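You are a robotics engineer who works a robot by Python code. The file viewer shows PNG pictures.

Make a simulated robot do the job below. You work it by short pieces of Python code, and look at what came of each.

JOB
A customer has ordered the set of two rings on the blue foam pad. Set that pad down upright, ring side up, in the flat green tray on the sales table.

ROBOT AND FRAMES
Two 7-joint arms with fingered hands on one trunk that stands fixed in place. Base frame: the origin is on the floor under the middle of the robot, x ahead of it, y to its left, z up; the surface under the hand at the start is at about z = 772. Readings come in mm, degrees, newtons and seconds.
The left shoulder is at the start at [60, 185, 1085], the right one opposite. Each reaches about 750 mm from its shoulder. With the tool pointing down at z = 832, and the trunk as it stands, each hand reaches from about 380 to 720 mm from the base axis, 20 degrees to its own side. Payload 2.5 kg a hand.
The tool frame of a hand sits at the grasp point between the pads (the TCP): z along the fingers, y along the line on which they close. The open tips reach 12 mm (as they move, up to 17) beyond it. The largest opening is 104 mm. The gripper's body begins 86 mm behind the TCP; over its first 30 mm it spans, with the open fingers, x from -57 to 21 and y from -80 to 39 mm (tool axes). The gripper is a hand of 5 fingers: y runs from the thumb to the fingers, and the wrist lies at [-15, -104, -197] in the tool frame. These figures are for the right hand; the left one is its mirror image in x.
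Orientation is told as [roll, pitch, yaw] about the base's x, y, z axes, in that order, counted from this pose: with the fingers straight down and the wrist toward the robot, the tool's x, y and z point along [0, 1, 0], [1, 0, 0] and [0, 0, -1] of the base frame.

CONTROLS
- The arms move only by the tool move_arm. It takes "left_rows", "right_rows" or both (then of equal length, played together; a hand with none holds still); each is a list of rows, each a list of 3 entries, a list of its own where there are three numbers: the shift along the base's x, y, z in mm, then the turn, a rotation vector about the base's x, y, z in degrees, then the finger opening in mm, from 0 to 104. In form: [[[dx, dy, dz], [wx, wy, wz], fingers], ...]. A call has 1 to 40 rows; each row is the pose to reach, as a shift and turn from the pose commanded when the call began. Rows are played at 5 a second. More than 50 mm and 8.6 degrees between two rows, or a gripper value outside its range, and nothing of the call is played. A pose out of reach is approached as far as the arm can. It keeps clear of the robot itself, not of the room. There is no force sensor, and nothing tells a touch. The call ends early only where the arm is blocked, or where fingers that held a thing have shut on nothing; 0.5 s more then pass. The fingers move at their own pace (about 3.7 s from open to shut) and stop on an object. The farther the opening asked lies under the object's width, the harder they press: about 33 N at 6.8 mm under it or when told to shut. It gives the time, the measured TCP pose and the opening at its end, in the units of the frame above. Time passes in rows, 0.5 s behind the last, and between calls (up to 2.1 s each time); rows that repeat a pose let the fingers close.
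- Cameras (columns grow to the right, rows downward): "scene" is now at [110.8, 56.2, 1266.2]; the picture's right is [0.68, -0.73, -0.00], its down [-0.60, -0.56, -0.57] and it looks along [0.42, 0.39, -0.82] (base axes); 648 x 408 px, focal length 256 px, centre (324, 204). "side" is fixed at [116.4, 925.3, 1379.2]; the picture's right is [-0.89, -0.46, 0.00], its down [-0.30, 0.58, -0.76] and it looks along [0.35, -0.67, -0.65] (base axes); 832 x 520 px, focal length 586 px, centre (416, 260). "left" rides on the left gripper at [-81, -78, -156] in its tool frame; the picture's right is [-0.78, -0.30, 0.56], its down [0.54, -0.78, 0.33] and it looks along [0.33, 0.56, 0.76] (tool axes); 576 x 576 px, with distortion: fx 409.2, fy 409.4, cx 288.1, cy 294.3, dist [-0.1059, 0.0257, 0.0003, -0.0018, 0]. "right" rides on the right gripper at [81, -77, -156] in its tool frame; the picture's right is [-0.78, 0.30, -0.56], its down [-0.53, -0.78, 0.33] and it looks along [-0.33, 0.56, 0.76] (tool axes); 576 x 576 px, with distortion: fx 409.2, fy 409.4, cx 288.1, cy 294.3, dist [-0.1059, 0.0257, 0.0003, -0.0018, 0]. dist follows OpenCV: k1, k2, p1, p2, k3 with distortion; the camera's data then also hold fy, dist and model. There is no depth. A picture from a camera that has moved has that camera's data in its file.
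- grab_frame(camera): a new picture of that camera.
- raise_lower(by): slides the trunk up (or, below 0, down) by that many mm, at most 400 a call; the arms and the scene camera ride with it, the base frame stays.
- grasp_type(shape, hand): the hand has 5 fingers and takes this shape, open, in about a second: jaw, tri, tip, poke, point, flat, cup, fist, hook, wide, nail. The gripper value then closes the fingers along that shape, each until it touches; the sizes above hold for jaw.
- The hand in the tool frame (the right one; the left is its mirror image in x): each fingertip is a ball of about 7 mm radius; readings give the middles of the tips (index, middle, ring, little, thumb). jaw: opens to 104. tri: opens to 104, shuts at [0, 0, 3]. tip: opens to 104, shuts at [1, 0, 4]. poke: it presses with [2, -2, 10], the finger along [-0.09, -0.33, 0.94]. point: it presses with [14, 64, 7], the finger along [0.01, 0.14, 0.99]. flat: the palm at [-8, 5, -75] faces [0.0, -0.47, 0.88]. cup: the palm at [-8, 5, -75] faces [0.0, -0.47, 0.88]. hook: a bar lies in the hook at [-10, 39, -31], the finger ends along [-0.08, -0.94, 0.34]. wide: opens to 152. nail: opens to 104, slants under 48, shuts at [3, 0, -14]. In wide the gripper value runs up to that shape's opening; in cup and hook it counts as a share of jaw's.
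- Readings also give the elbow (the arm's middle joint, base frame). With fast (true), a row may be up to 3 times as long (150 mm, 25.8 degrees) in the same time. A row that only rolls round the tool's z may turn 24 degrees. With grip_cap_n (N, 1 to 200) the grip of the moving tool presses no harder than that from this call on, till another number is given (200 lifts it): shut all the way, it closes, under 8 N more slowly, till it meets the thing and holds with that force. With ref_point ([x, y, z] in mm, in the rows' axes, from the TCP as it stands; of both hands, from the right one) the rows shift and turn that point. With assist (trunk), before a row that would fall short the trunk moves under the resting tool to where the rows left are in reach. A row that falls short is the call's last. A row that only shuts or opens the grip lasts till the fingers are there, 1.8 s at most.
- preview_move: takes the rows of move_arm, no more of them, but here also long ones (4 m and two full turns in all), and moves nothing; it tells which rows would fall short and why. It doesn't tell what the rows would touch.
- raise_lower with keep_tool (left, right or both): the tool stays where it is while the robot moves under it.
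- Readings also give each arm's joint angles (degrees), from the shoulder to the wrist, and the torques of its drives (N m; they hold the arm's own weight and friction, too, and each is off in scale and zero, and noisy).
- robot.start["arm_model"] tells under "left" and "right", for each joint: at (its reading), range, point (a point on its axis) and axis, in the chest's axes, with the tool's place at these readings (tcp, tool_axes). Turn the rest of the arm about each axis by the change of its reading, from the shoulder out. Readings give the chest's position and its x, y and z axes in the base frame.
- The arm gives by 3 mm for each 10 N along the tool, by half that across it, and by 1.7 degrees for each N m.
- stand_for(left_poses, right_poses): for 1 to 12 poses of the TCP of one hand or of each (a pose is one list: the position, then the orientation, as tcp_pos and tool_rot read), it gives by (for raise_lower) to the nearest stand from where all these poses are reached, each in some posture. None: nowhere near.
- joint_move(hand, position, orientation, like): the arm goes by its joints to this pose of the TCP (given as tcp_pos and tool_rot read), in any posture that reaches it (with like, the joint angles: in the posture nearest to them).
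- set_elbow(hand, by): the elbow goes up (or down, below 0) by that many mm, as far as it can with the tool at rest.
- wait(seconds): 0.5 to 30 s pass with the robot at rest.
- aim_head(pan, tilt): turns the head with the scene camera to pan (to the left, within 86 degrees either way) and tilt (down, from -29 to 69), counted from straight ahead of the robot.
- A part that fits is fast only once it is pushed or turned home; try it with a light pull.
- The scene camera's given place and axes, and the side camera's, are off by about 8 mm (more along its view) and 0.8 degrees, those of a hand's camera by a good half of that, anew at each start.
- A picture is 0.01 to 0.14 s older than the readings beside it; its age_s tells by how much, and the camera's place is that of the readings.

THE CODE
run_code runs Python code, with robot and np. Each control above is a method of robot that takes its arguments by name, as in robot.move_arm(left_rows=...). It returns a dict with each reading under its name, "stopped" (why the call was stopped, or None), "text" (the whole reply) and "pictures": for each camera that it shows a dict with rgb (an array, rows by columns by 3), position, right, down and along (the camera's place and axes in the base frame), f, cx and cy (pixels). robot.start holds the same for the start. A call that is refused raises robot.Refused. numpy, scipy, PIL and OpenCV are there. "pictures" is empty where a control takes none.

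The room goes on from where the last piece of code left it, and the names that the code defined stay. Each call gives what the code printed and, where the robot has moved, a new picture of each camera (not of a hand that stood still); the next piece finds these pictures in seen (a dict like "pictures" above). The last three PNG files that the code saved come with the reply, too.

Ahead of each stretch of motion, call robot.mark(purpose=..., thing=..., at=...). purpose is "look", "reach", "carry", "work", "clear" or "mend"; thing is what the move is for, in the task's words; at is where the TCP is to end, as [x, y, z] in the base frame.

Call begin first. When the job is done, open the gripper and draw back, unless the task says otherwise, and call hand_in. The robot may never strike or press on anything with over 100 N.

Request:
begin()

```text
The code runs in /workdir/runs/start0.
clock: 0.0
left_tcp_pos: [322.4, 406.3, 1004.0]
left_tool_rot: [0.0, 0.2, 0.1]
left_grip_width: 103.7
left_shape: jaw
left_fingertips: [[-6.5, 58.6, 2.6], [10.6, 59.3, 3.8], [28.0, 60.2, 0.4], [43.1, 57.7, -19.2], [0.0, -59.3, 2.4]]
left_joint angles: [-23.1, 71.3, 67.9, 118.0, 84.8, -99.9, 10.6]
left_joint torques: [3.65, 7.46, 3.79, 0.15, -0.25, 0.8, 0.0]
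left_elbow: [43.6, 447.9, 1018.7]
right_tcp_pos: [468.2, 83.9, 1013.8]
right_tool_rot: [0.0, 0.0, 0.0]
right_grip_width: 103.7
right_shape: jaw
right_fingertips: [[5.6, 58.3, 3.0], [-11.3, 59.1, 4.4], [-27.2, 58.6, -0.2], [-43.0, 56.7, -18.9], [-0.8, -59.0, 1.7]]
right_joint angles: [114.0, 4.0, -91.2, 86.0, -102.9, 87.0, -97.3]
right_joint torques: [13.85, 2.1, 4.87, -2.41, -0.9, -0.15, -0.13]
right_elbow: [305.3, -185.4, 1194.6]
trunk travel left (down, up): [-640.0, 210.0]
chest position: [4.0, 2.6, 1084.2]
chest axes: [[1.0, -0.0002, -0.0029], [0.0002, 1.0, -0.0024], [0.0029, 0.0024, 1.0]]
head pan, tilt: [43.0, 55.1]
at 0 s; pictures: scene, right, left, side
```

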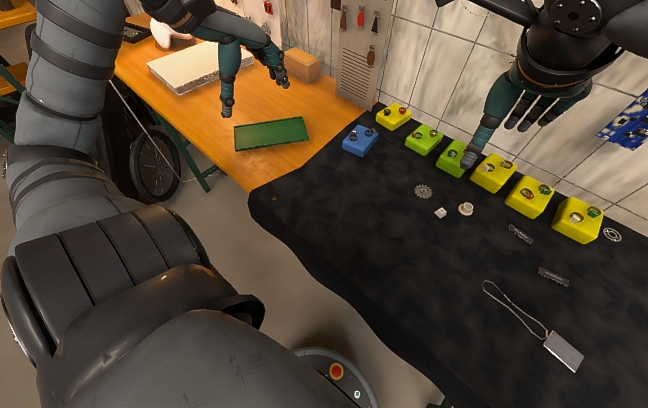

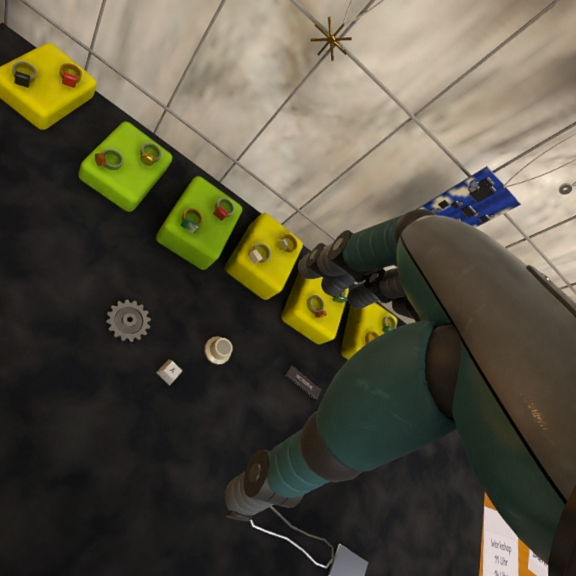

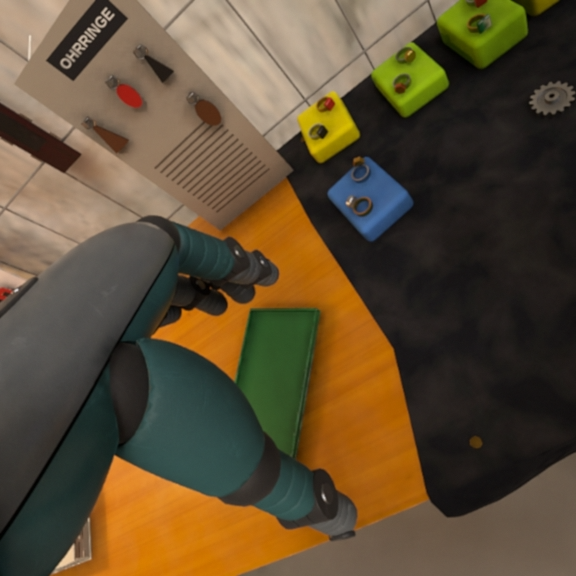

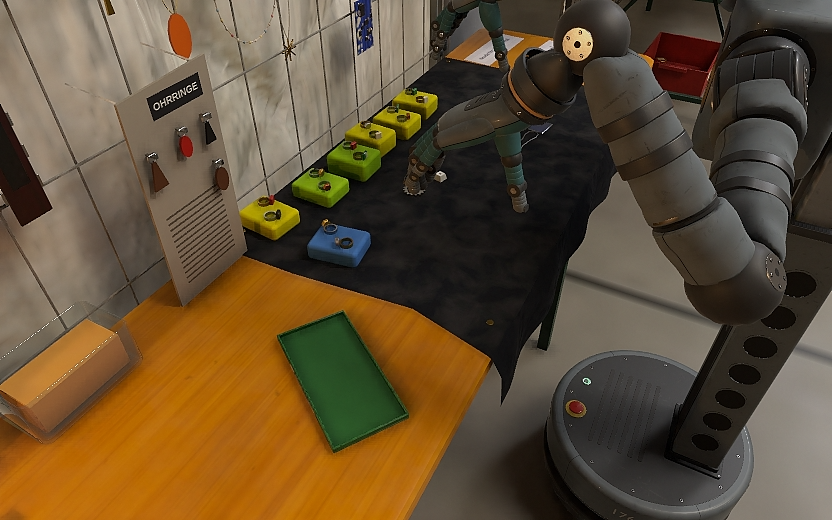

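```python
import numpy as np, cv2
from PIL import Image
S=robot.start
print(S.keys())
P=S['pictures']
for k,v in P.items():
    print(k,{a:(b if a!='rgb' else b.shape) for a,b in v.items()})
print(S['arm_model'])
def crop(p,box,s,name):
    im=Image.fromarray(p['rgb']).crop(box); im=im.resize((im.width*s,im.height*s),Image.BICUBIC); im.save(name)
crop(P['side'],(290,200,390,280),10,'a.png')
crop(P['left'],(310,140,430,260),8,'b.png')
crop(P['scene'],(330,110,400,170),14,'c.png')
```

```text
dict_keys(['stopped', 'text', 'clock', 'left_tcp_pos', 'left_tool_rot', 'left_grip_width', 'left_shape', 'left_fingertips', 'left_joint angles', 'left_joint torques', 'left_elbow', 'right_tcp_pos', 'right_tool_rot', 'right_grip_width', 'right_shape', 'right_fingertips', 'right_joint angles', 'right_joint torques', 'right_elbow', 'trunk travel left (down, up)', 'chest position', 'chest axes', 'head pan, tilt', 'pictures', 'arm_model'])
scene {'position': array([ 110.8,   56.2, 1266.2]), 'right': array([ 6.818e-01, -7.315e-01, -2.000e-04]), 'down': array([-0.6015, -0.5604, -0.5693]), 'along': array([ 0.4164,  0.3883, -0.8221]), 'f': 256.3, 'cx': 324.0, 'cy': 204.0, 'age_s': 0.026, 'rgb': (408, 648, 3)}
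right {'position': array([ 390.7,  163.4, 1169.4]), 'right': array([ 0.2942, -0.7769,  0.5566]), 'down': array([-0.7788, -0.5325, -0.3316]), 'along': array([ 0.554 , -0.3359, -0.7618]), 'f': 409.2, 'cx': 288.1, 'cy': 294.3, 'fy': 409.4, 'dist': array([-0.1059,  0.0257,  0.0003, -0.0018,  0.    ]), 'model': 'radial', 'age_s': 0.024, 'rgb': (576, 576, 3)}
left {'position': array([ 244.3,  325. , 1160.6]), 'right': array([-0.2963, -0.7767, -0.5558]), 'down': array([-0.7769,  0.5345, -0.3327]), 'along': array([ 0.5554,  0.3332, -0.7619]), 'f': 409.2, 'cx': 288.1, 'cy': 294.3, 'fy': 409.4, 'dist': array([-0.1059,  0.0257,  0.0003, -0.0018,  0.    ]), 'model': 'radial', 'age_s': 0.051, 'rgb': (576, 576, 3)}
side {'position': array([ 116.4,  925.3, 1379.2]), 'right': array([-0.8853, -0.4649,  0.    ]), 'down': array([-0.3027,  0.5764, -0.759 ]), 'along': array([ 0.3529, -0.672 , -0.651 ]), 'f': 586.4, 'cx': 416.0, 'cy': 260.0, 'age_s': 0.073, 'rgb': (520, 832, 3)}
{'left': {'at': [-23.06, 71.28, 67.91, 118.03, 84.76, -99.93, 10.59], 'range': [[-66.0, 170.0], [-23.0, 147.0], [-147.0, 147.0], [2.0, 144.0], [-164.0, 164.0], [-115.0, 115.0], [-172.0, 172.0]], 'point': [[56.8, 122.2, 0.4], [56.8, 182.4, 0.6], [46.7, 259.1, -23.2], [36.9, 444.2, -65.4], [95.5, 448.7, -5.4], [210.9, 416.7, 120.0], [244.2, 416.9, 76.2]], 'axis': [[0.0, -1.0, -0.0024], [0.9212, 0.0009, -0.389], [0.1249, -0.9478, 0.2934], [0.715, -0.1191, -0.6889], [-0.6659, 0.1843, -0.723], [-0.1468, -0.9824, -0.1152], [-0.6057, -0.0028, 0.7957]], 'slides': [False, False, False, False, False, False, False], 'tcp': [316.3, 402.4, -76.8], 'tool_axes': [[0.0006, 1.0, 0.004], [1.0, -0.0006, 0.0049], [0.0049, 0.004, -1.0]]}, 'right': {'at': [114.01, 4.02, -91.23, 86.04, -102.92, 86.95, -97.31], 'range': [[-66.0, 170.0], [-23.0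, 147.0], [-147.0, 147.0], [2.0, 144.0], [-164.0, 164.0], [-115.0, 115.0], [-172.0, 172.0]], 'point': [[56.8, -127.4, -0.2], [56.8, -187.6, -0.3], [130.6, -193.4, 32.8], [304.0, -186.9, 110.2], [333.1, -108.9, 121.5], [356.6, 62.8, 128.4], [389.9, 62.9, 84.7]], 'axis': [[0.0, -1.0, -0.0024], [0.4096, 0.0022, -0.9123], [0.91, -0.0711, 0.4084], [-0.4081, 0.0192, 0.9127], [0.1354, 0.99, 0.0397], [-0.7887, 0.132, -0.6005], [0.606, 0.0027, -0.7954]], 'slides': [False, False, False, False, False, False, False], 'tcp': [462.1, 78.5, -68.2], 'tool_axes': [[0.0022, 1.0, 0.005], [1.0, -0.0022, 0.0053], [0.0053, 0.005, -1.0]]}}
at 0 s; pictures: a.png, b.png, c.png
```

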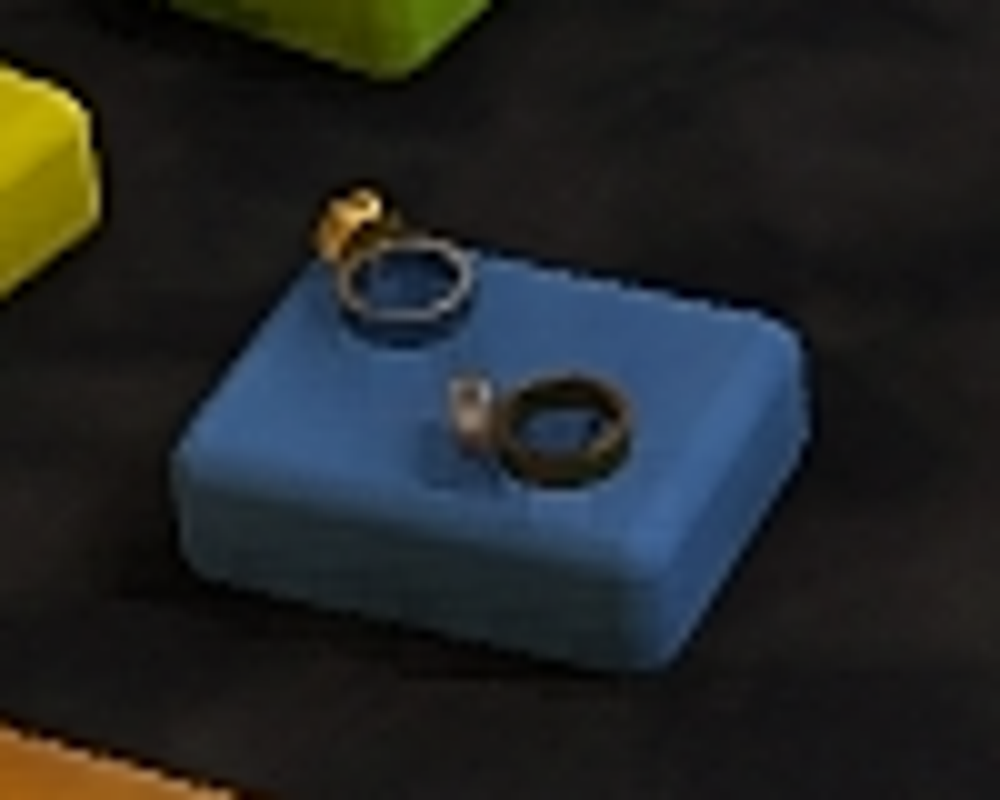

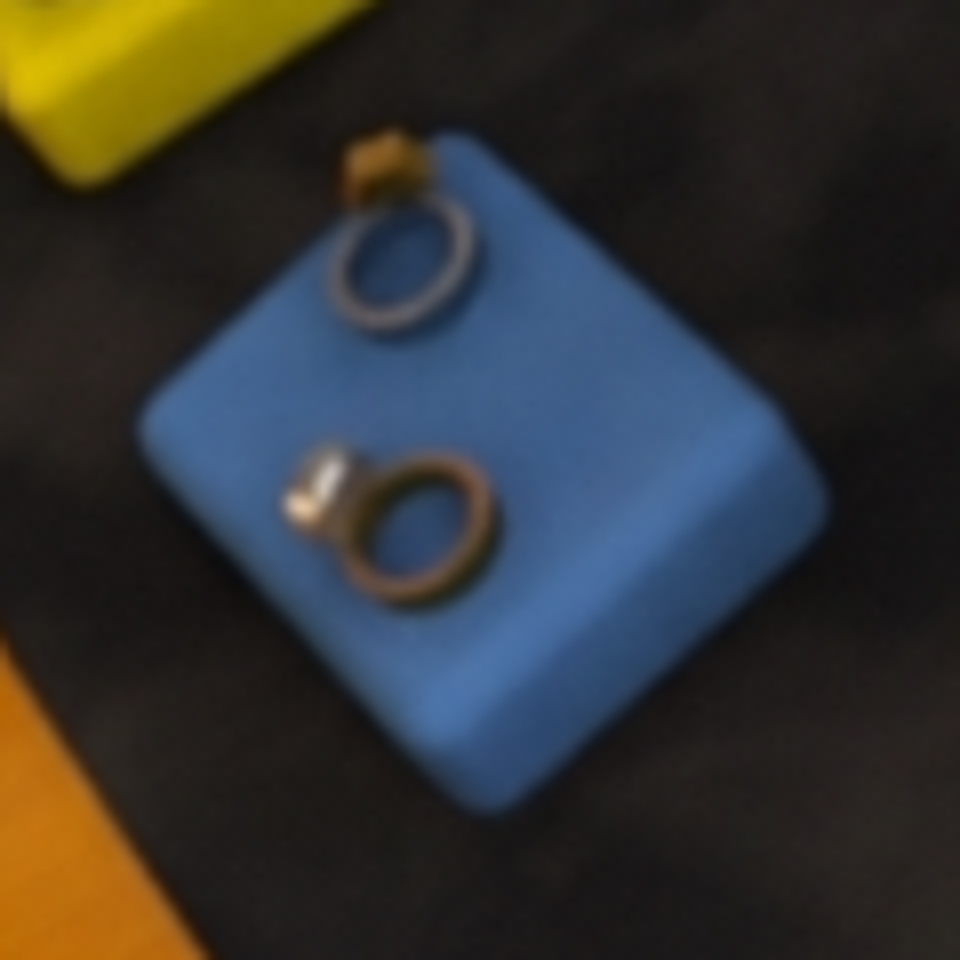

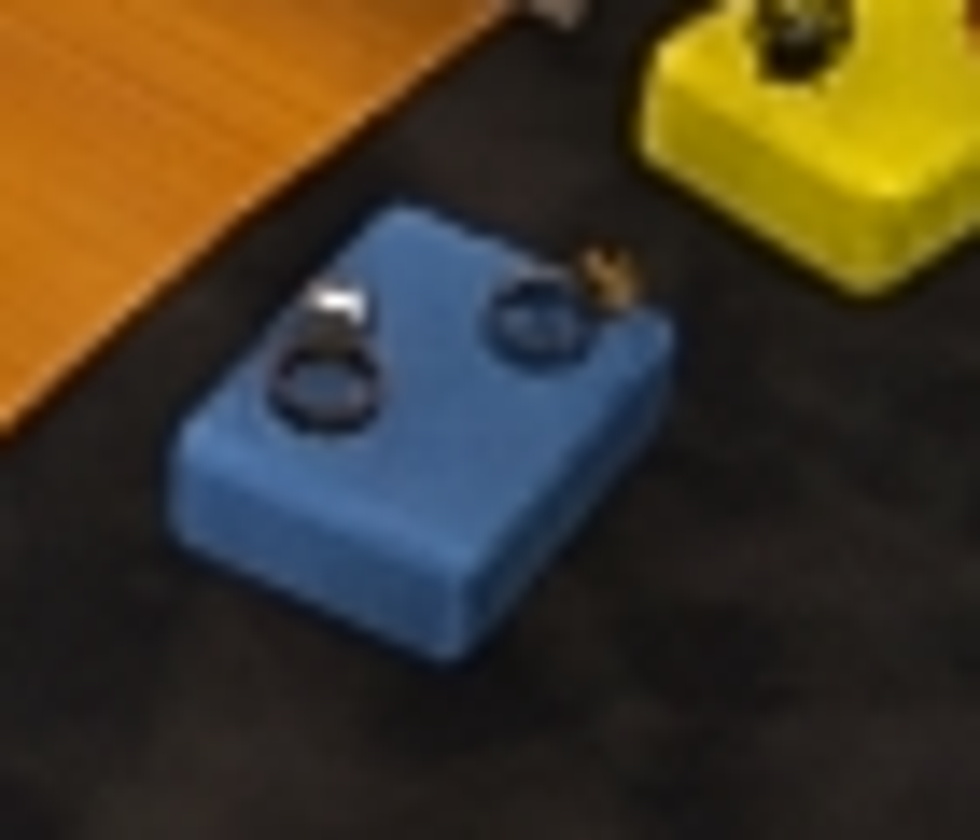

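```python
def ray(p,u,v):
    if 'dist' in p:
        K=np.array([[p['f'],0,p['cx']],[0,p['fy'],p['cy']],[0,0,1]])
        x,y=cv2.undistortPoints(np.array([[[u,v]]],float),K,np.array(p['dist']))[0,0]
    else:
        x,y=(u-p['cx'])/p['f'],(v-p['cy'])/p['f']
    d=x*p['right']+y*p['down']+p['along']
    return np.array(p['position'],float),d/np.linalg.norm(d)
def proj(p,X):
    X=np.atleast_2d(np.array(X,float))-p['position']
    z=X@p['along'];x=X@p['right']/z;y=X@p['down']/z
    if 'dist' in p:
        k1,k2,p1,p2,k3=p['dist'];r=x*x+y*y;c=1+k1*r+k2*r*r+k3*r**3
        x,y=x*c+2*p1*x*y+p2*(r+2*x*x),y*c+p1*(r+2*y*y)+2*p2*x*y
    return np.c_[x*p['f']+p['cx'],y*p.get('fy',p['f'])+p['cy']]
def onz(p,u,v,z):
    o,d=ray(p,u,v);return o+d*(z-o[2])/d[2]
def tri(obs):
    A=np.zeros((3,3));b=np.zeros(3);R=[]
    for p,u,v in obs:
        o,d=ray(p,u,v);M=np.eye(3)-np.outer(d,d);A+=M;b+=M@o;R.append((o,M))
    X=np.linalg.solve(A,b)
    return X.round(1),[round(np.linalg.norm(M@(X-o)),1) for o,M in R]
sd=lambda u,v:(P['side'],290+u/10-.5,200+v/10-.5)
lf=lambda u,v:(P['left'],310+u/8-.5,140+v/8-.5)
sc=lambda u,v:(P['scene'],330+u/14-.5,110+v/14-.5)
print('ring1',tri([sd(405,280),lf(403,262),sc(540,318)]))
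print('ring2',tri([sd(563,418),lf(418,526),sc(325,378)]))
print('top near-left',tri([sd(650,560),lf(440,725),sc(190,440)]))
print('top near-right',tri([sd(795,325),lf(765,410),sc(455,560)]))
print('top far-left',tri([sd(180,460),lf(145,420),sc(400,210)]))
print('bot near-left',tri([sd(660,670),lf(490,812),sc(175,530)]))
print('bot near-right',tri([sd(810,425),lf(828,505),sc(450,660)]))
print('coin',tri([(P['side'],489.5,322),(P['left'],476,442),(P['scene'],274,198)]))
print('gear',tri([(P['right'],128,320),(P['left'],552,98),(P['scene'],423,191)]))
crop(P['side'],(260,295,430,465),6,'a.png')
crop(P['left'],(200,290,380,470),5,'b.png')
crop(P['scene'],(220,100,320,170),10,'c.png')
```

```text
ring1 (array([578.9, 338.9, 818.7]), [np.float64(2.1), np.float64(2.4), np.float64(4.3)])
ring2 (array([537.6, 356.8, 819.3]), [np.float64(2.2), np.float64(2.3), np.float64(4.5)])
top near-left (array([515. , 369.5, 810.4]), [np.float64(2.9), np.float64(2.3), np.float64(5.2)])
top near-right (array([523.3, 312.8, 812.9]), [np.float64(2.6), np.float64(1.2), np.float64(3.6)])
top far-left (array([592.5, 383. , 810.4]), [np.float64(3.5), np.float64(2.2), np.float64(5.6)])
bot near-left (array([513.8, 371.2, 789.1]), [np.float64(2.4), np.float64(2.5), np.float64(4.8)])
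bot near-right (array([522.7, 311.2, 790.3]), [np.float64(1.7), np.float64(2.1), np.float64(3.7)])
coin (array([286.6, 379.5, 784.1]), [np.float64(1.2), np.float64(2.5), np.float64(1.6)])
gear (array([539.2, 138.5, 782.9]), [np.float64(1.4), np.float64(3.8), np.float64(3.3)])
at 0 s; pictures: a.png, b.png, c.png
```

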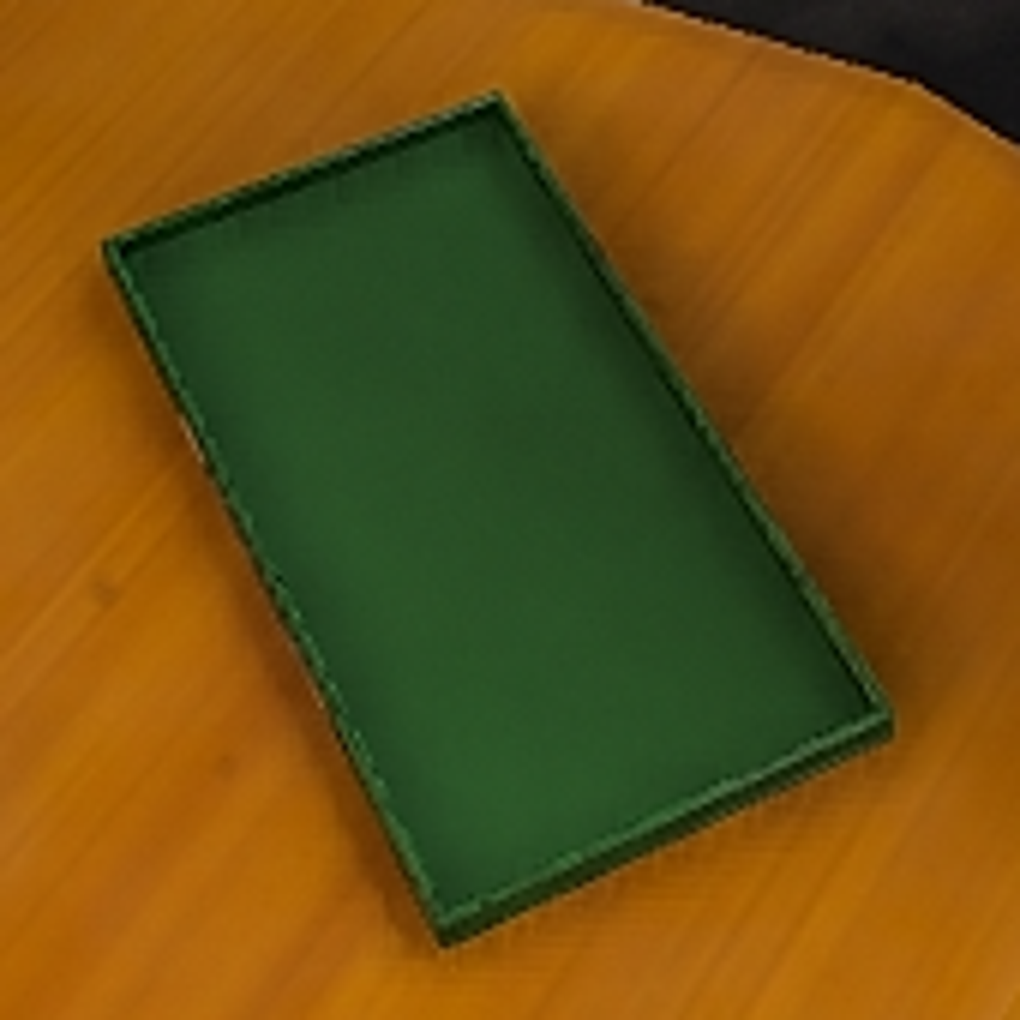

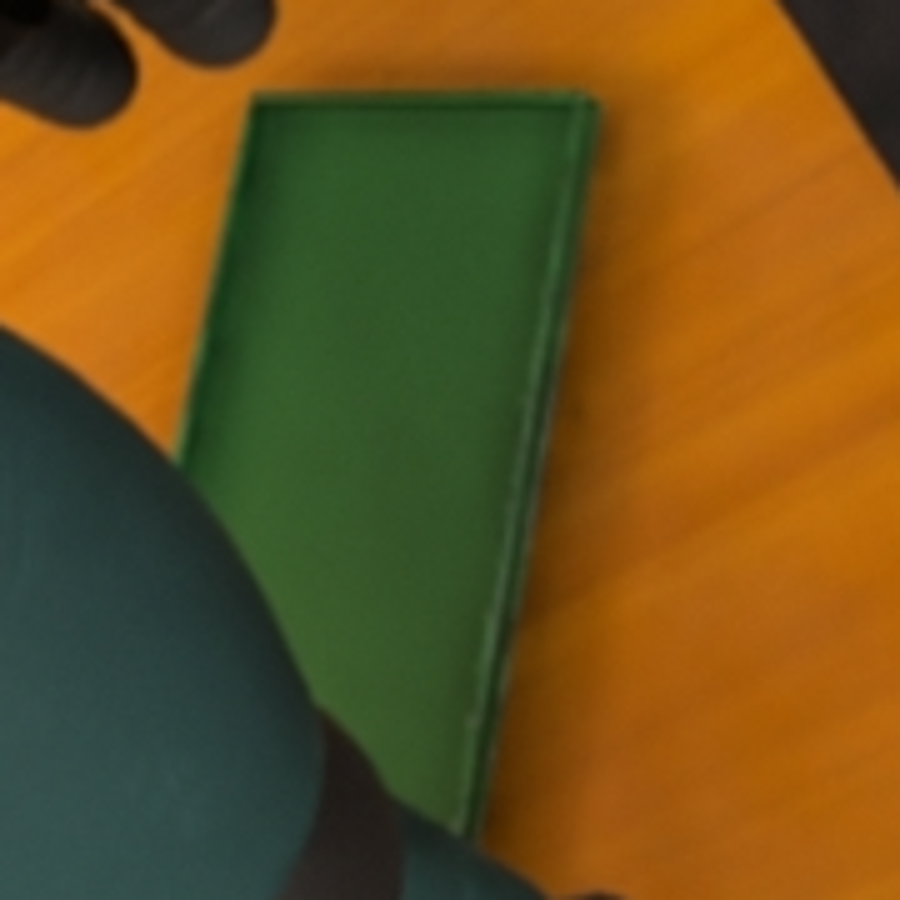

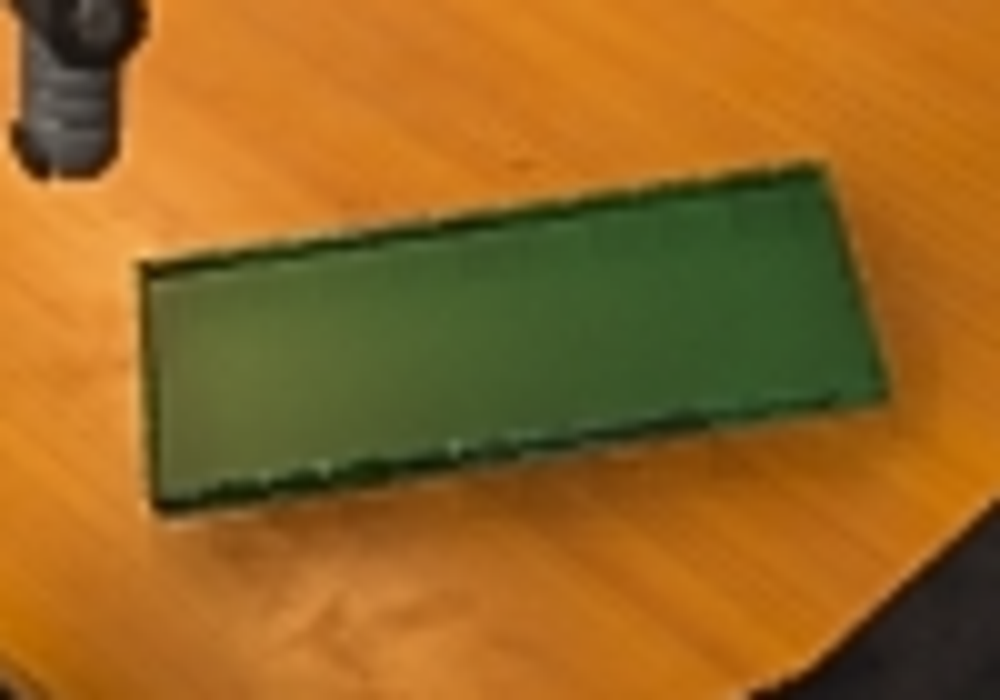

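```python
sd2=lambda u,v:(P['side'],260+u/6-.5,295+v/6-.5)
lf2=lambda u,v:(P['left'],200+u/5-.5,290+v/5-.5)
sc2=lambda u,v:(P['scene'],220+u/10-.5,100+v/10-.5)
print(tri([sd2(497,92),lf2(585,92),sc2(890,385)]))
print(tri([sd2(104,243),lf2(250,92),sc2(826,158)]))
print(tri([sd2(440,925),sc2(137,258)]))
print(tri([sd2(892,715),sc2(152,495)]))
def mark_pts(p,pts,box,s,name):
    im=np.array(Image.fromarray(p['rgb']).crop(box).resize(((box[2]-box[0])*s,(box[3]-box[1])*s),Image.BICUBIC))
    for u,v in proj(p,pts):
        cv2.circle(im,(int((u+.5-box[0])*s),int((v+.5-box[1])*s)),4,(255,0,0),-1)
    Image.fromarray(im).save(name)
from scipy.spatial.transform import Rotation as Rot
R0=np.array([[0,1,0],[1,0,0],[0,0,-1]]).T
def toolR(rpy): return Rot.from_euler('xyz',rpy,degrees=True).as_matrix()@R0
def tips(r,h): return np.array(r[h+'_fingertips'])@toolR(r[h+'_tool_rot']).T+np.array(r[h+'_tcp_pos'])
T=np.r_[tips(S,'left'),tips(S,'right')]
print(T)
mark_pts(P['side'],T,(380,0,580,230),4,'a.png')
mark_pts(P['left'],T[:5],(150,200,400,560),3,'b.png')
mark_pts(P['scene'],T,(200,50,580,170),4,'c.png')
```

```text
(array([478.5, 460.4, 791.3]), [np.float64(1.7), np.float64(2.2), np.float64(3.9)])
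(array([531.4, 541.4, 793.3]), [np.float64(3.6), np.float64(2.4), np.float64(5.9)])
(array([368.3, 650.3, 795.8]), [np.float64(3.3), np.float64(3.3)])
(array([315.6, 570.3, 794.2]), [np.float64(2.6), np.float64(2.6)])
[[ 381.00182269  399.90226968 1001.19546367]
 [ 381.66778347  417.00345805  999.99302752]
 [ 382.5492761   434.40502304 1003.38986522]
 [ 380.09135734  449.50075616 1022.99847244]
 [ 263.09207404  406.19648804 1001.80701025]
 [ 526.5          89.5        1010.8       ]
 [ 527.3          72.6        1009.4       ]
 [ 526.8          56.7        1014.        ]
 [ 524.9          40.9        1032.7       ]
 [ 409.2          83.1        1012.1       ]]
at 0 s; pictures: a.png, b.png, c.png
```

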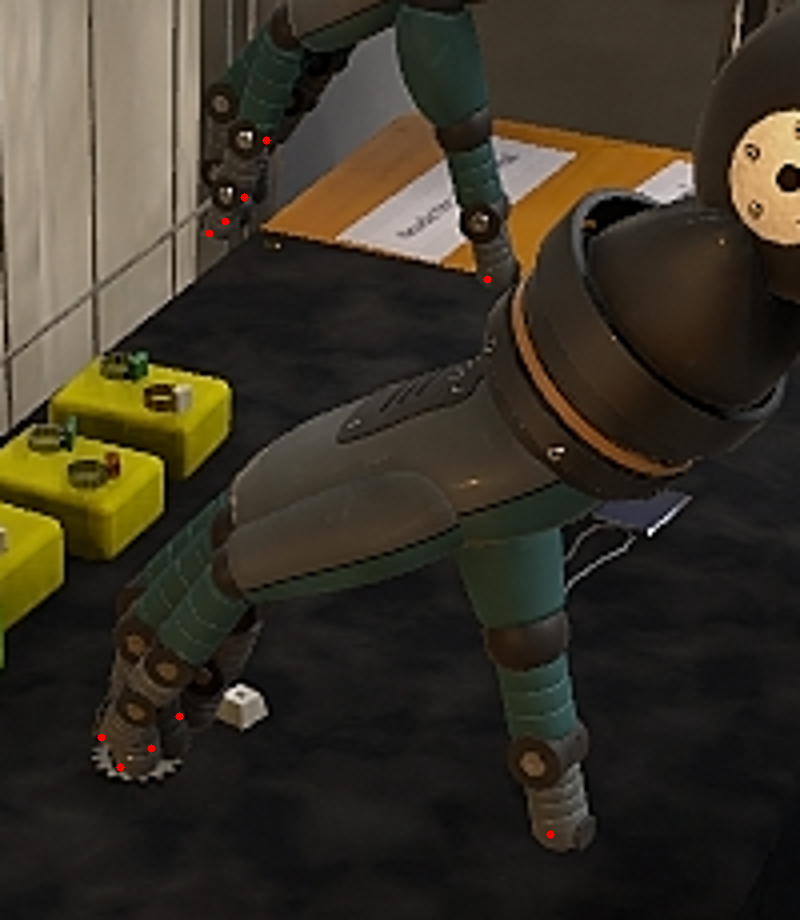

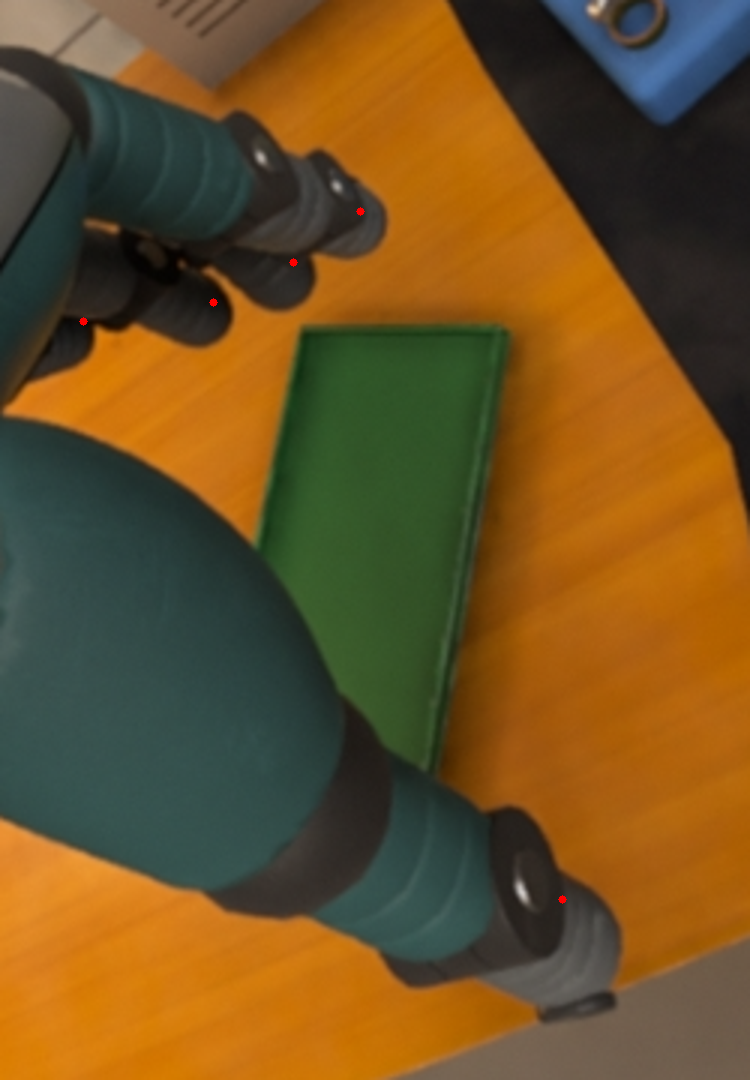

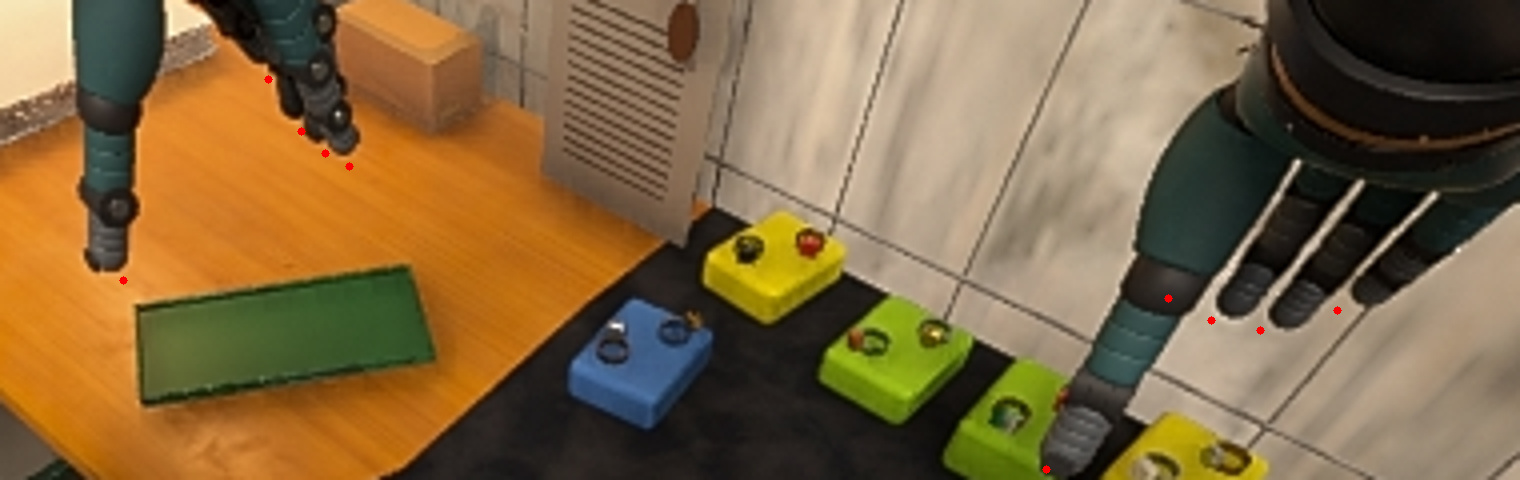

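```python
def grid(p,box,s,name=None,step=10,pts=None,gamma=0.7):
    im=np.array(Image.fromarray(p['rgb']).crop(box).resize(((box[2]-box[0])*s,(box[3]-box[1])*s),Image.BICUBIC))
    im=(255*(im/255.)**gamma).astype(np.uint8)
    if pts is not None:
        for u,v in proj(p,pts):
            cv2.circle(im,(int((u+.5-box[0])*s),int((v+.5-box[1])*s)),3,(255,0,0),-1)
    if name: Image.fromarray(im).save(name)
    return im
a=np.hstack([grid(P['scene'],(210,60,300,130),8,pts=T),grid(P['scene'],(450,105,570,175),8,pts=T)])
Image.fromarray(a).save('a.png')
a=np.hstack([grid(P['left'],(160,220,290,340),6,pts=T),grid(P['left'],(270,450,380,570),6,pts=T)])
Image.fromarray(a).save('b.png')
a=np.hstack([grid(P['right'],(285,220,415,340),6,pts=T),grid(P['right'],(200,430,310,550),6,pts=T)])
Image.fromarray(a).save('c.png')
```

```text
Traceback (most recent call last):
  File "code4", line 14, in <module>
    a=np.hstack([grid(P['right'],(285,220,415,340),6,pts=T),grid(P['right'],(200,430,310,550),6,pts=T)])
                 ~~~~^^^^^^^^^^^^^^^^^^^^^^^^^^^^^^^^^^^^^^
  File "code4", line 7, in grid
    cv2.circle(im,(int((u+.5-box[0])*s),int((v+.5-box[1])*s)),3,(255,0,0),-1)
    ~~~~~~~~~~^^^^^^^^^^^^^^^^^^^^^^^^^^^^^^^^^^^^^^^^^^^^^^^^^^^^^^^^^^^^^^^
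cv2.error: OpenCV(4.12.0) :-1: error: (-5:Bad argument) in function 'circle'
> Overload resolution failed:
>  - Can't parse 'center'. Sequence item with index 0 has a wrong type
>  - Can't parse 'center'. Sequence item with index 0 has a wrong type
at 0 s; pictures: a.png, b.png
```

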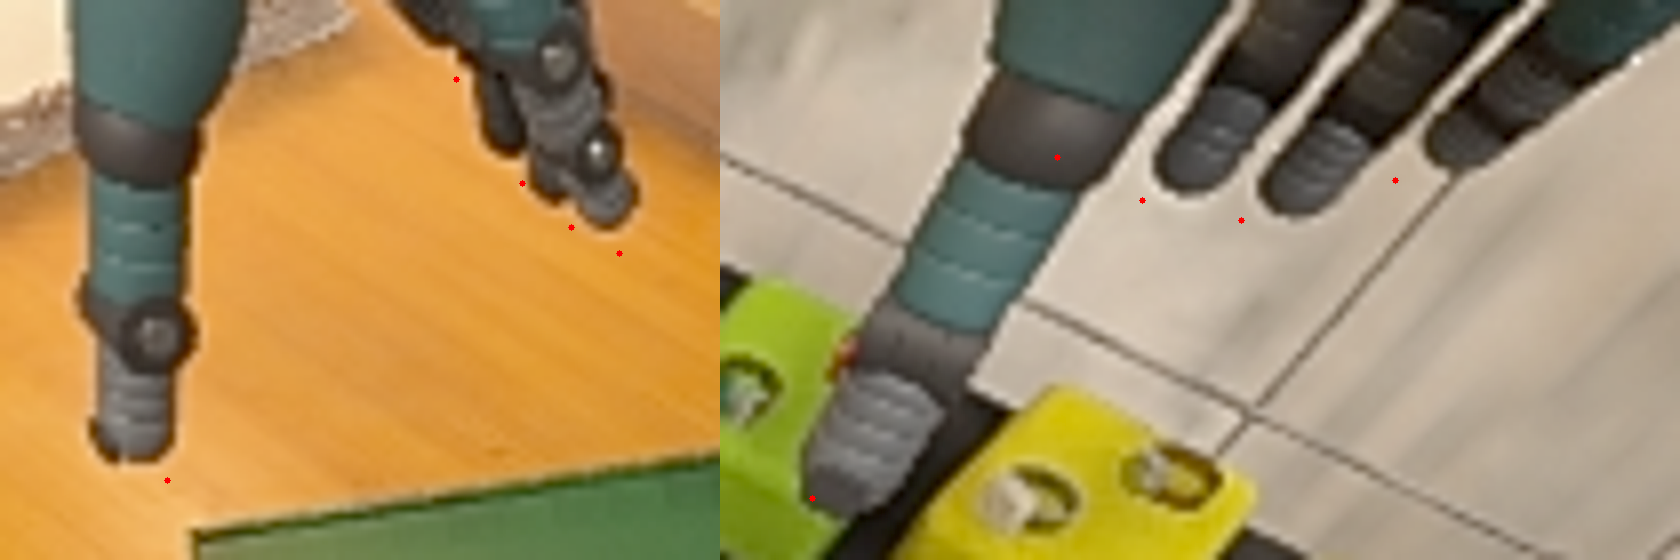

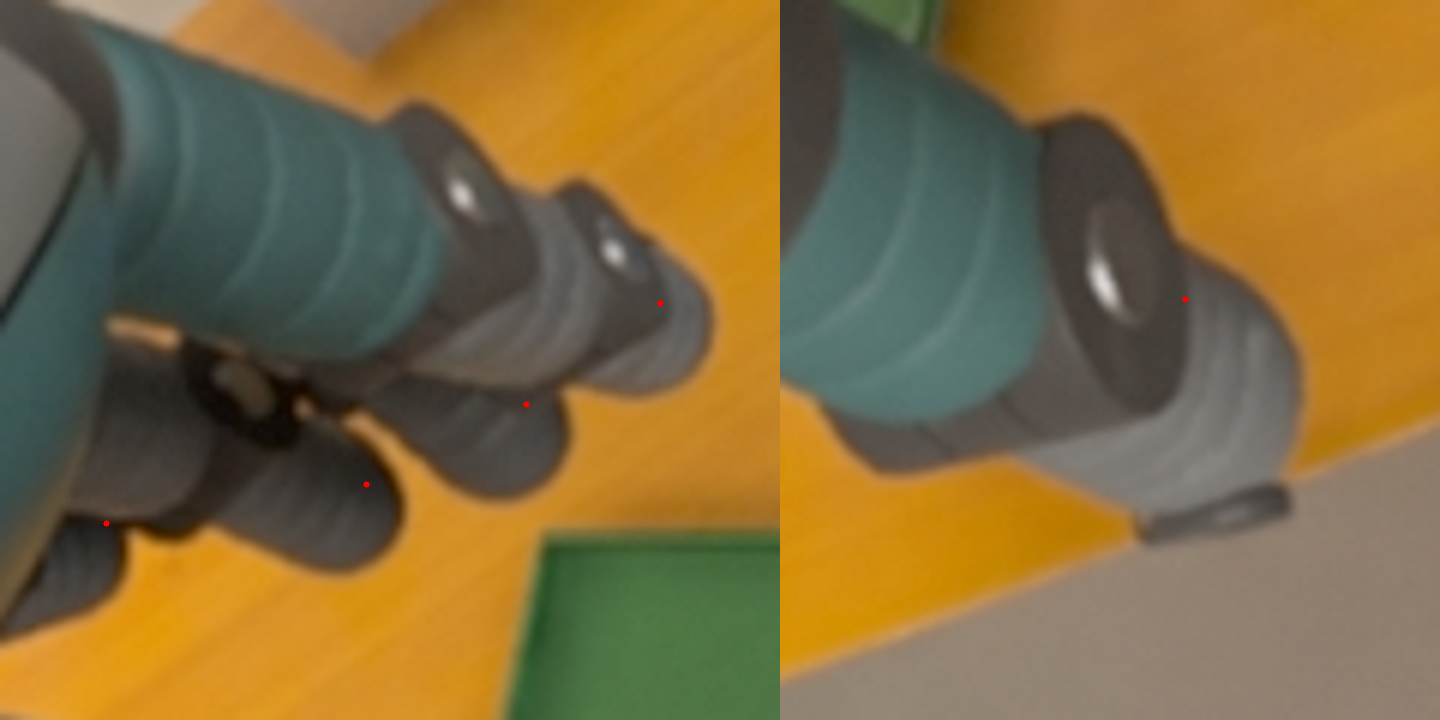

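```python
a=np.hstack([grid(P['right'],(285,220,415,340),6,pts=T[5:]),grid(P['right'],(200,430,310,550),6,pts=T[5:])])
Image.fromarray(a).save('a.png')
a=np.hstack([grid(P['side'],(230,130,400,250),5),grid(P['scene'],(370,95,490,195),6)])
Image.fromarray(a).save('b.png')
a=np.hstack([grid(P['left'],(270,0,576,240),3),grid(P['right'],(0,30,270,270),3)])
Image.fromarray(a).save('c.png')
```

```text
at 0 s; pictures: a.png, b.png, c.png
```

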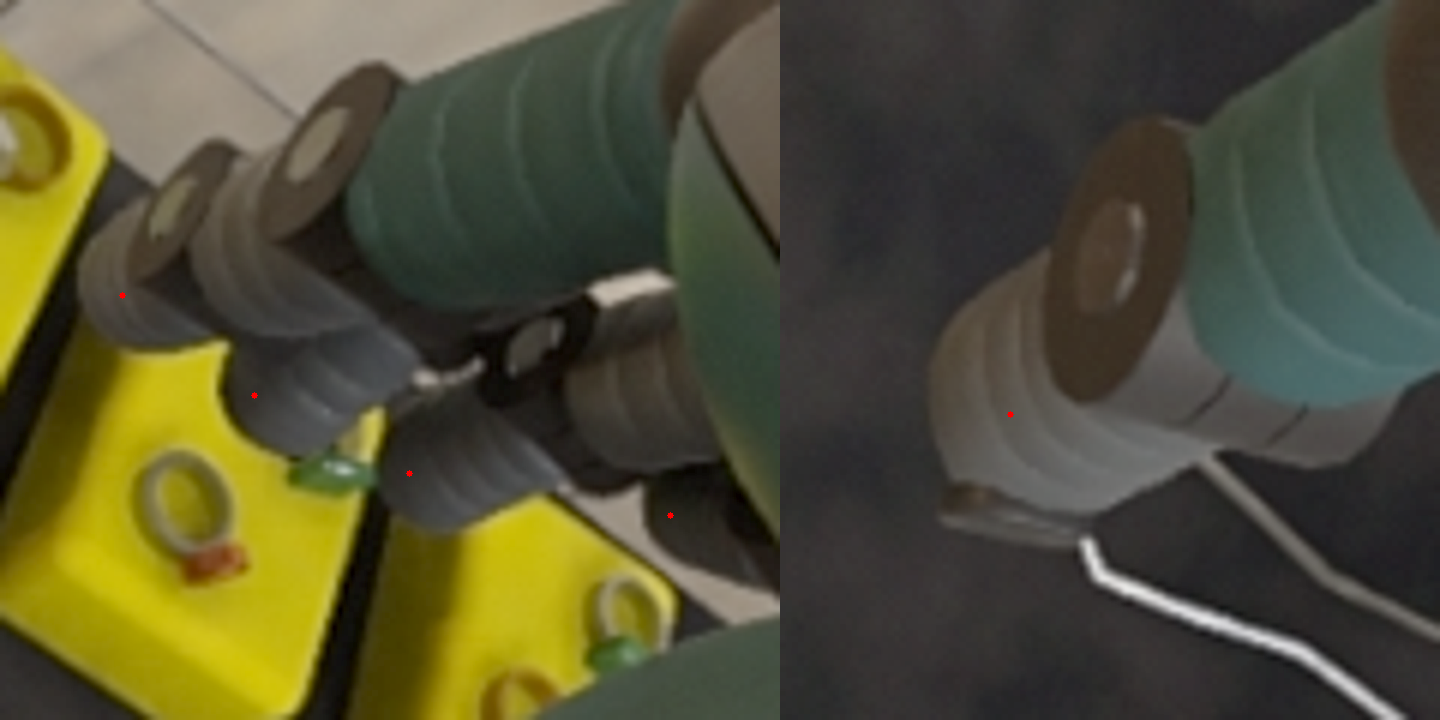

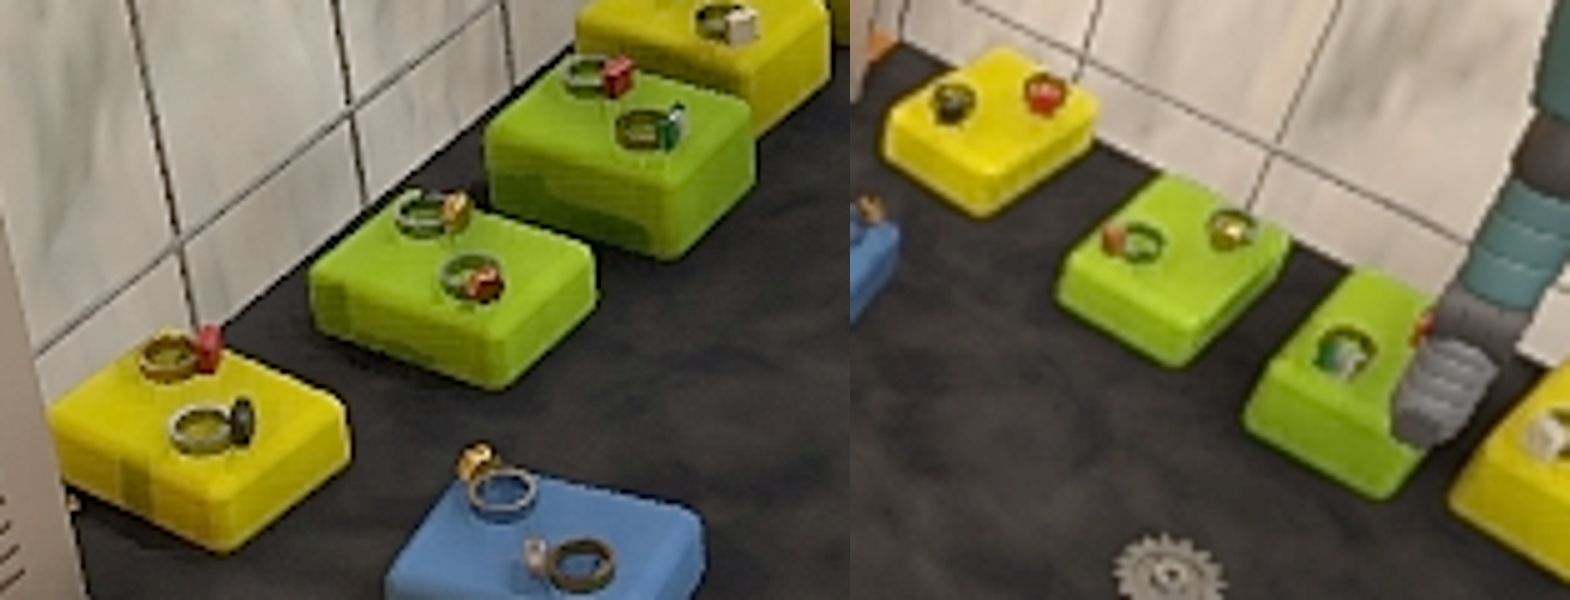

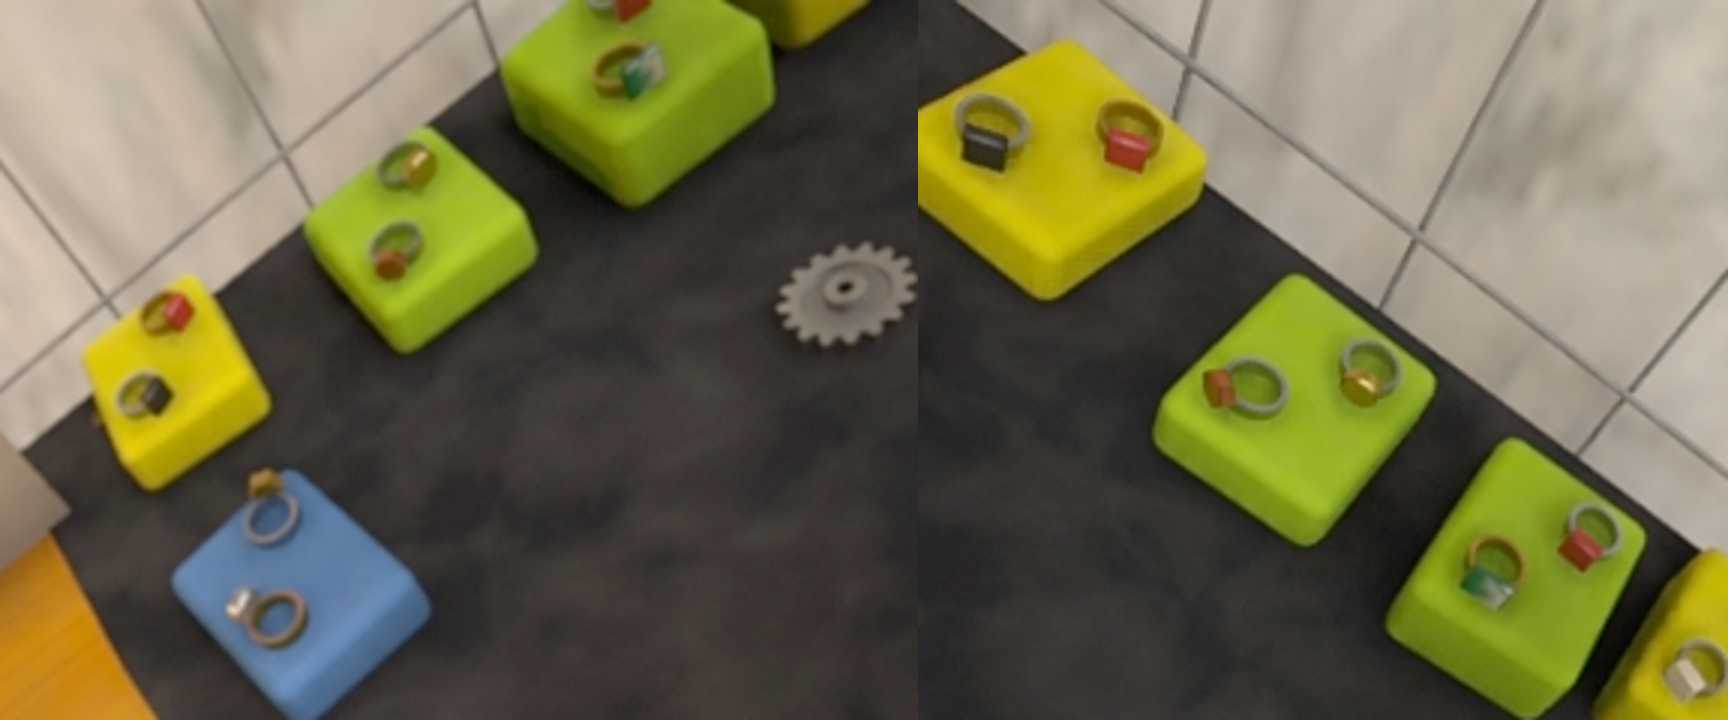

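```python
from scipy.optimize import least_squares
def C(cam,x0,y0,s,off=0): return lambda u,v:(cam,x0+(u-off)/s-.5,y0+v/s-.5)
s1=C('side',290,200,10);l1=C('left',310,140,8);c1=C('scene',330,110,14)
s2=C('side',260,295,6);l2=C('left',200,290,5);c2=C('scene',220,100,10)
s3=C('side',230,130,5);c3=C('scene',370,95,6,850);l3=C('left',270,0,3);r3=C('right',0,30,3,918)
s4=C('side',380,0,4);c4=C('scene',210,60,8);c5=C('scene',450,105,8,720)
l4=C('left',160,220,6);l5=C('left',270,450,6,780);r4=C('right',285,220,6);r5=C('right',200,430,6,780)
F={
'ring1':[s1(405,280),l1(403,262),c1(540,318)],
'ring2':[s1(563,418),l1(418,526),c1(325,378)],
't1':[s2(497,92),l2(585,92),c2(890,385)],
't2':[s2(104,243),l2(250,92),c2(826,158)],
't3':[s2(440,925),c2(137,258)],
't4':[s2(892,715),c2(152,495)],
'coin':[('side',489.5,322),('left',475.5,442),('scene',274,198)],
'gear':[('right',128,319.5),l3(845,287),c3(1170,574)],
'yred':[s3(208,349),c3(1045,98),l3(177,312),r3(1127,151)],
'yblk':[s3(243,422),c3(953,108),l3(153,396),r3(985,149)],
'gor':[s3(485,285),c3(1113,240),l3(389,264),r3(1219,388)],
'ggold':[s3(456,210),c3(1229,234),l3(421,166),r3(1360,388)],
'ggreen':[s3(673,128),c3(1340,357),l3(642,71),r3(1487,587)],
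'w1':[s3(178,246),l3(109,303),r3(1190,64),c3(1087,57)],
'w2':[s3(350,110),l3(284,155),r3(1420,236),c3(1274,150)],
'w3':[l3(474,5),r3(1627,395)],
}
KN=[(T[0],c4(606,198)),(T[1],c4(556,175)),(T[2],c4(506,130)),(T[4],c4(138,428)),
(T[6],c5(1190,160)),(T[7],c5(1295,180)),(T[8],c5(1458,138)),(T[9],c5(850,468)),
(T[0],l4(640,322)),(T[1],l4(498,428)),(T[2],l4(335,505)),(T[4],l5(1185,375)),
(T[5],r4(150,278)),(T[6],r4(292,385)),(T[7],r4(448,465)),(T[9],r5(1045,380)),
(T[4],s4(557,825)),(T[9],s4(492,268)),(T[5],s4(218,222))]
cams=['scene','side','left','right']
def corr(p,x):
    q=dict(p);M=np.array([p['right'],p['down'],p['along']]).T
    q['position']=p['position']+M@x[:3];M2=M@Rot.from_rotvec(np.radians(x[3:6])).as_matrix()
    q['right'],q['down'],q['along']=M2.T;return q
names=list(F)
X0=np.array([tri([(P[c],u,v) for c,u,v in F[n]])[0] for n in names])
def res(x,usez=True):
    Q={c:corr(P[c],x[6*i:6*i+6]) for i,c in enumerate(cams)}
    X=x[24:].reshape(-1,3);r=[]
    for n,Xi in zip(names,X):
        for c,u,v in F[n]: r+=list((proj(Q[c],Xi)[0]-[u,v])/0.5)
    for Xi,(c,u,v) in KN: r+=list((proj(Q[c],Xi)[0]-[u,v])/(4 if c in('left','right') else 1.5))
    for i,c in enumerate(cams):
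        k=1 if i<2 else .55
        r+=list(x[6*i:6*i+6]/(k*np.array([5,5,8,.5,.5,.5])))
    tz=[X[names.index('t%d'%i)][2] for i in(1,2,3,4)]
    r+=list((tz-np.mean(tz))/0.5)
    return np.array(r)
sol=least_squares(res,np.r_[np.zeros(24),X0.ravel()],loss='soft_l1')
print(sol.cost);print(sol.x[:24].reshape(4,6).round(2))
for n,Xi in zip(names,sol.x[24:].reshape(-1,3)):print(n,Xi.round(1))
CX={c:sol.x[6*i:6*i+6] for i,c in enumerate(cams)}
Q={c:corr(P[c],CX[c]) for c in cams}
for Xi,(c,u,v) in KN: print(c,(proj(Q[c],Xi)[0]-[u,v]).round(1))
```

```text
182.78331477263956
[[ 3.58  3.63 13.94 -0.12 -0.23 -0.4 ]
 [-2.86 -1.79 -8.62 -0.44 -0.09  0.16]
 [ 1.06 -0.84  7.83  0.16  0.17  0.09]
 [-1.86  1.37 -1.07 -0.08 -0.07 -0.2 ]]
ring1 [583.8 339.5 809.4]
ring2 [542.5 357.2 809.6]
t1 [483.8 461.4 780.7]
t2 [537.9 543.8 780.9]
t3 [372.4 653.  780.8]
t4 [318.2 571.4 780.7]
coin [290.1 379.5 773. ]
gear [536.  140.9 784.8]
yred [713.8 323.4 812.4]
yblk [678.3 351.  812.5]
gor [652.4 248.1 812.6]
ggold [686.8 213.9 813.6]
ggreen [640.5 141.4 822.3]
w1 [726.5 319.1 847. ]
w2 [725.  227.4 850.4]
w3 [803.1 132.2 777.2]
scene [0.3 0.4]
scene [0.5 0.1]
scene [0.5 0.1]
scene [-0.1  0.2]
scene [0.5 0.3]
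scene [0.3 0.3]
scene [0.4 0.2]
scene [ 0.  -0.3]
left [-0.6 -1.2]
left [ 0.1 -1.4]
left [-0.3 -0.5]
left [-1.1  0.8]
right [-0.6 -0. ]
right [-2.6 -1.1]
right [-2.9 -1.3]
right [-1.   0.4]
side [ 0.5 -0.2]
side [0.6 0.4]
side [-0.2  0.6]
at 0 s; pictures: none, as the robot has not moved
```

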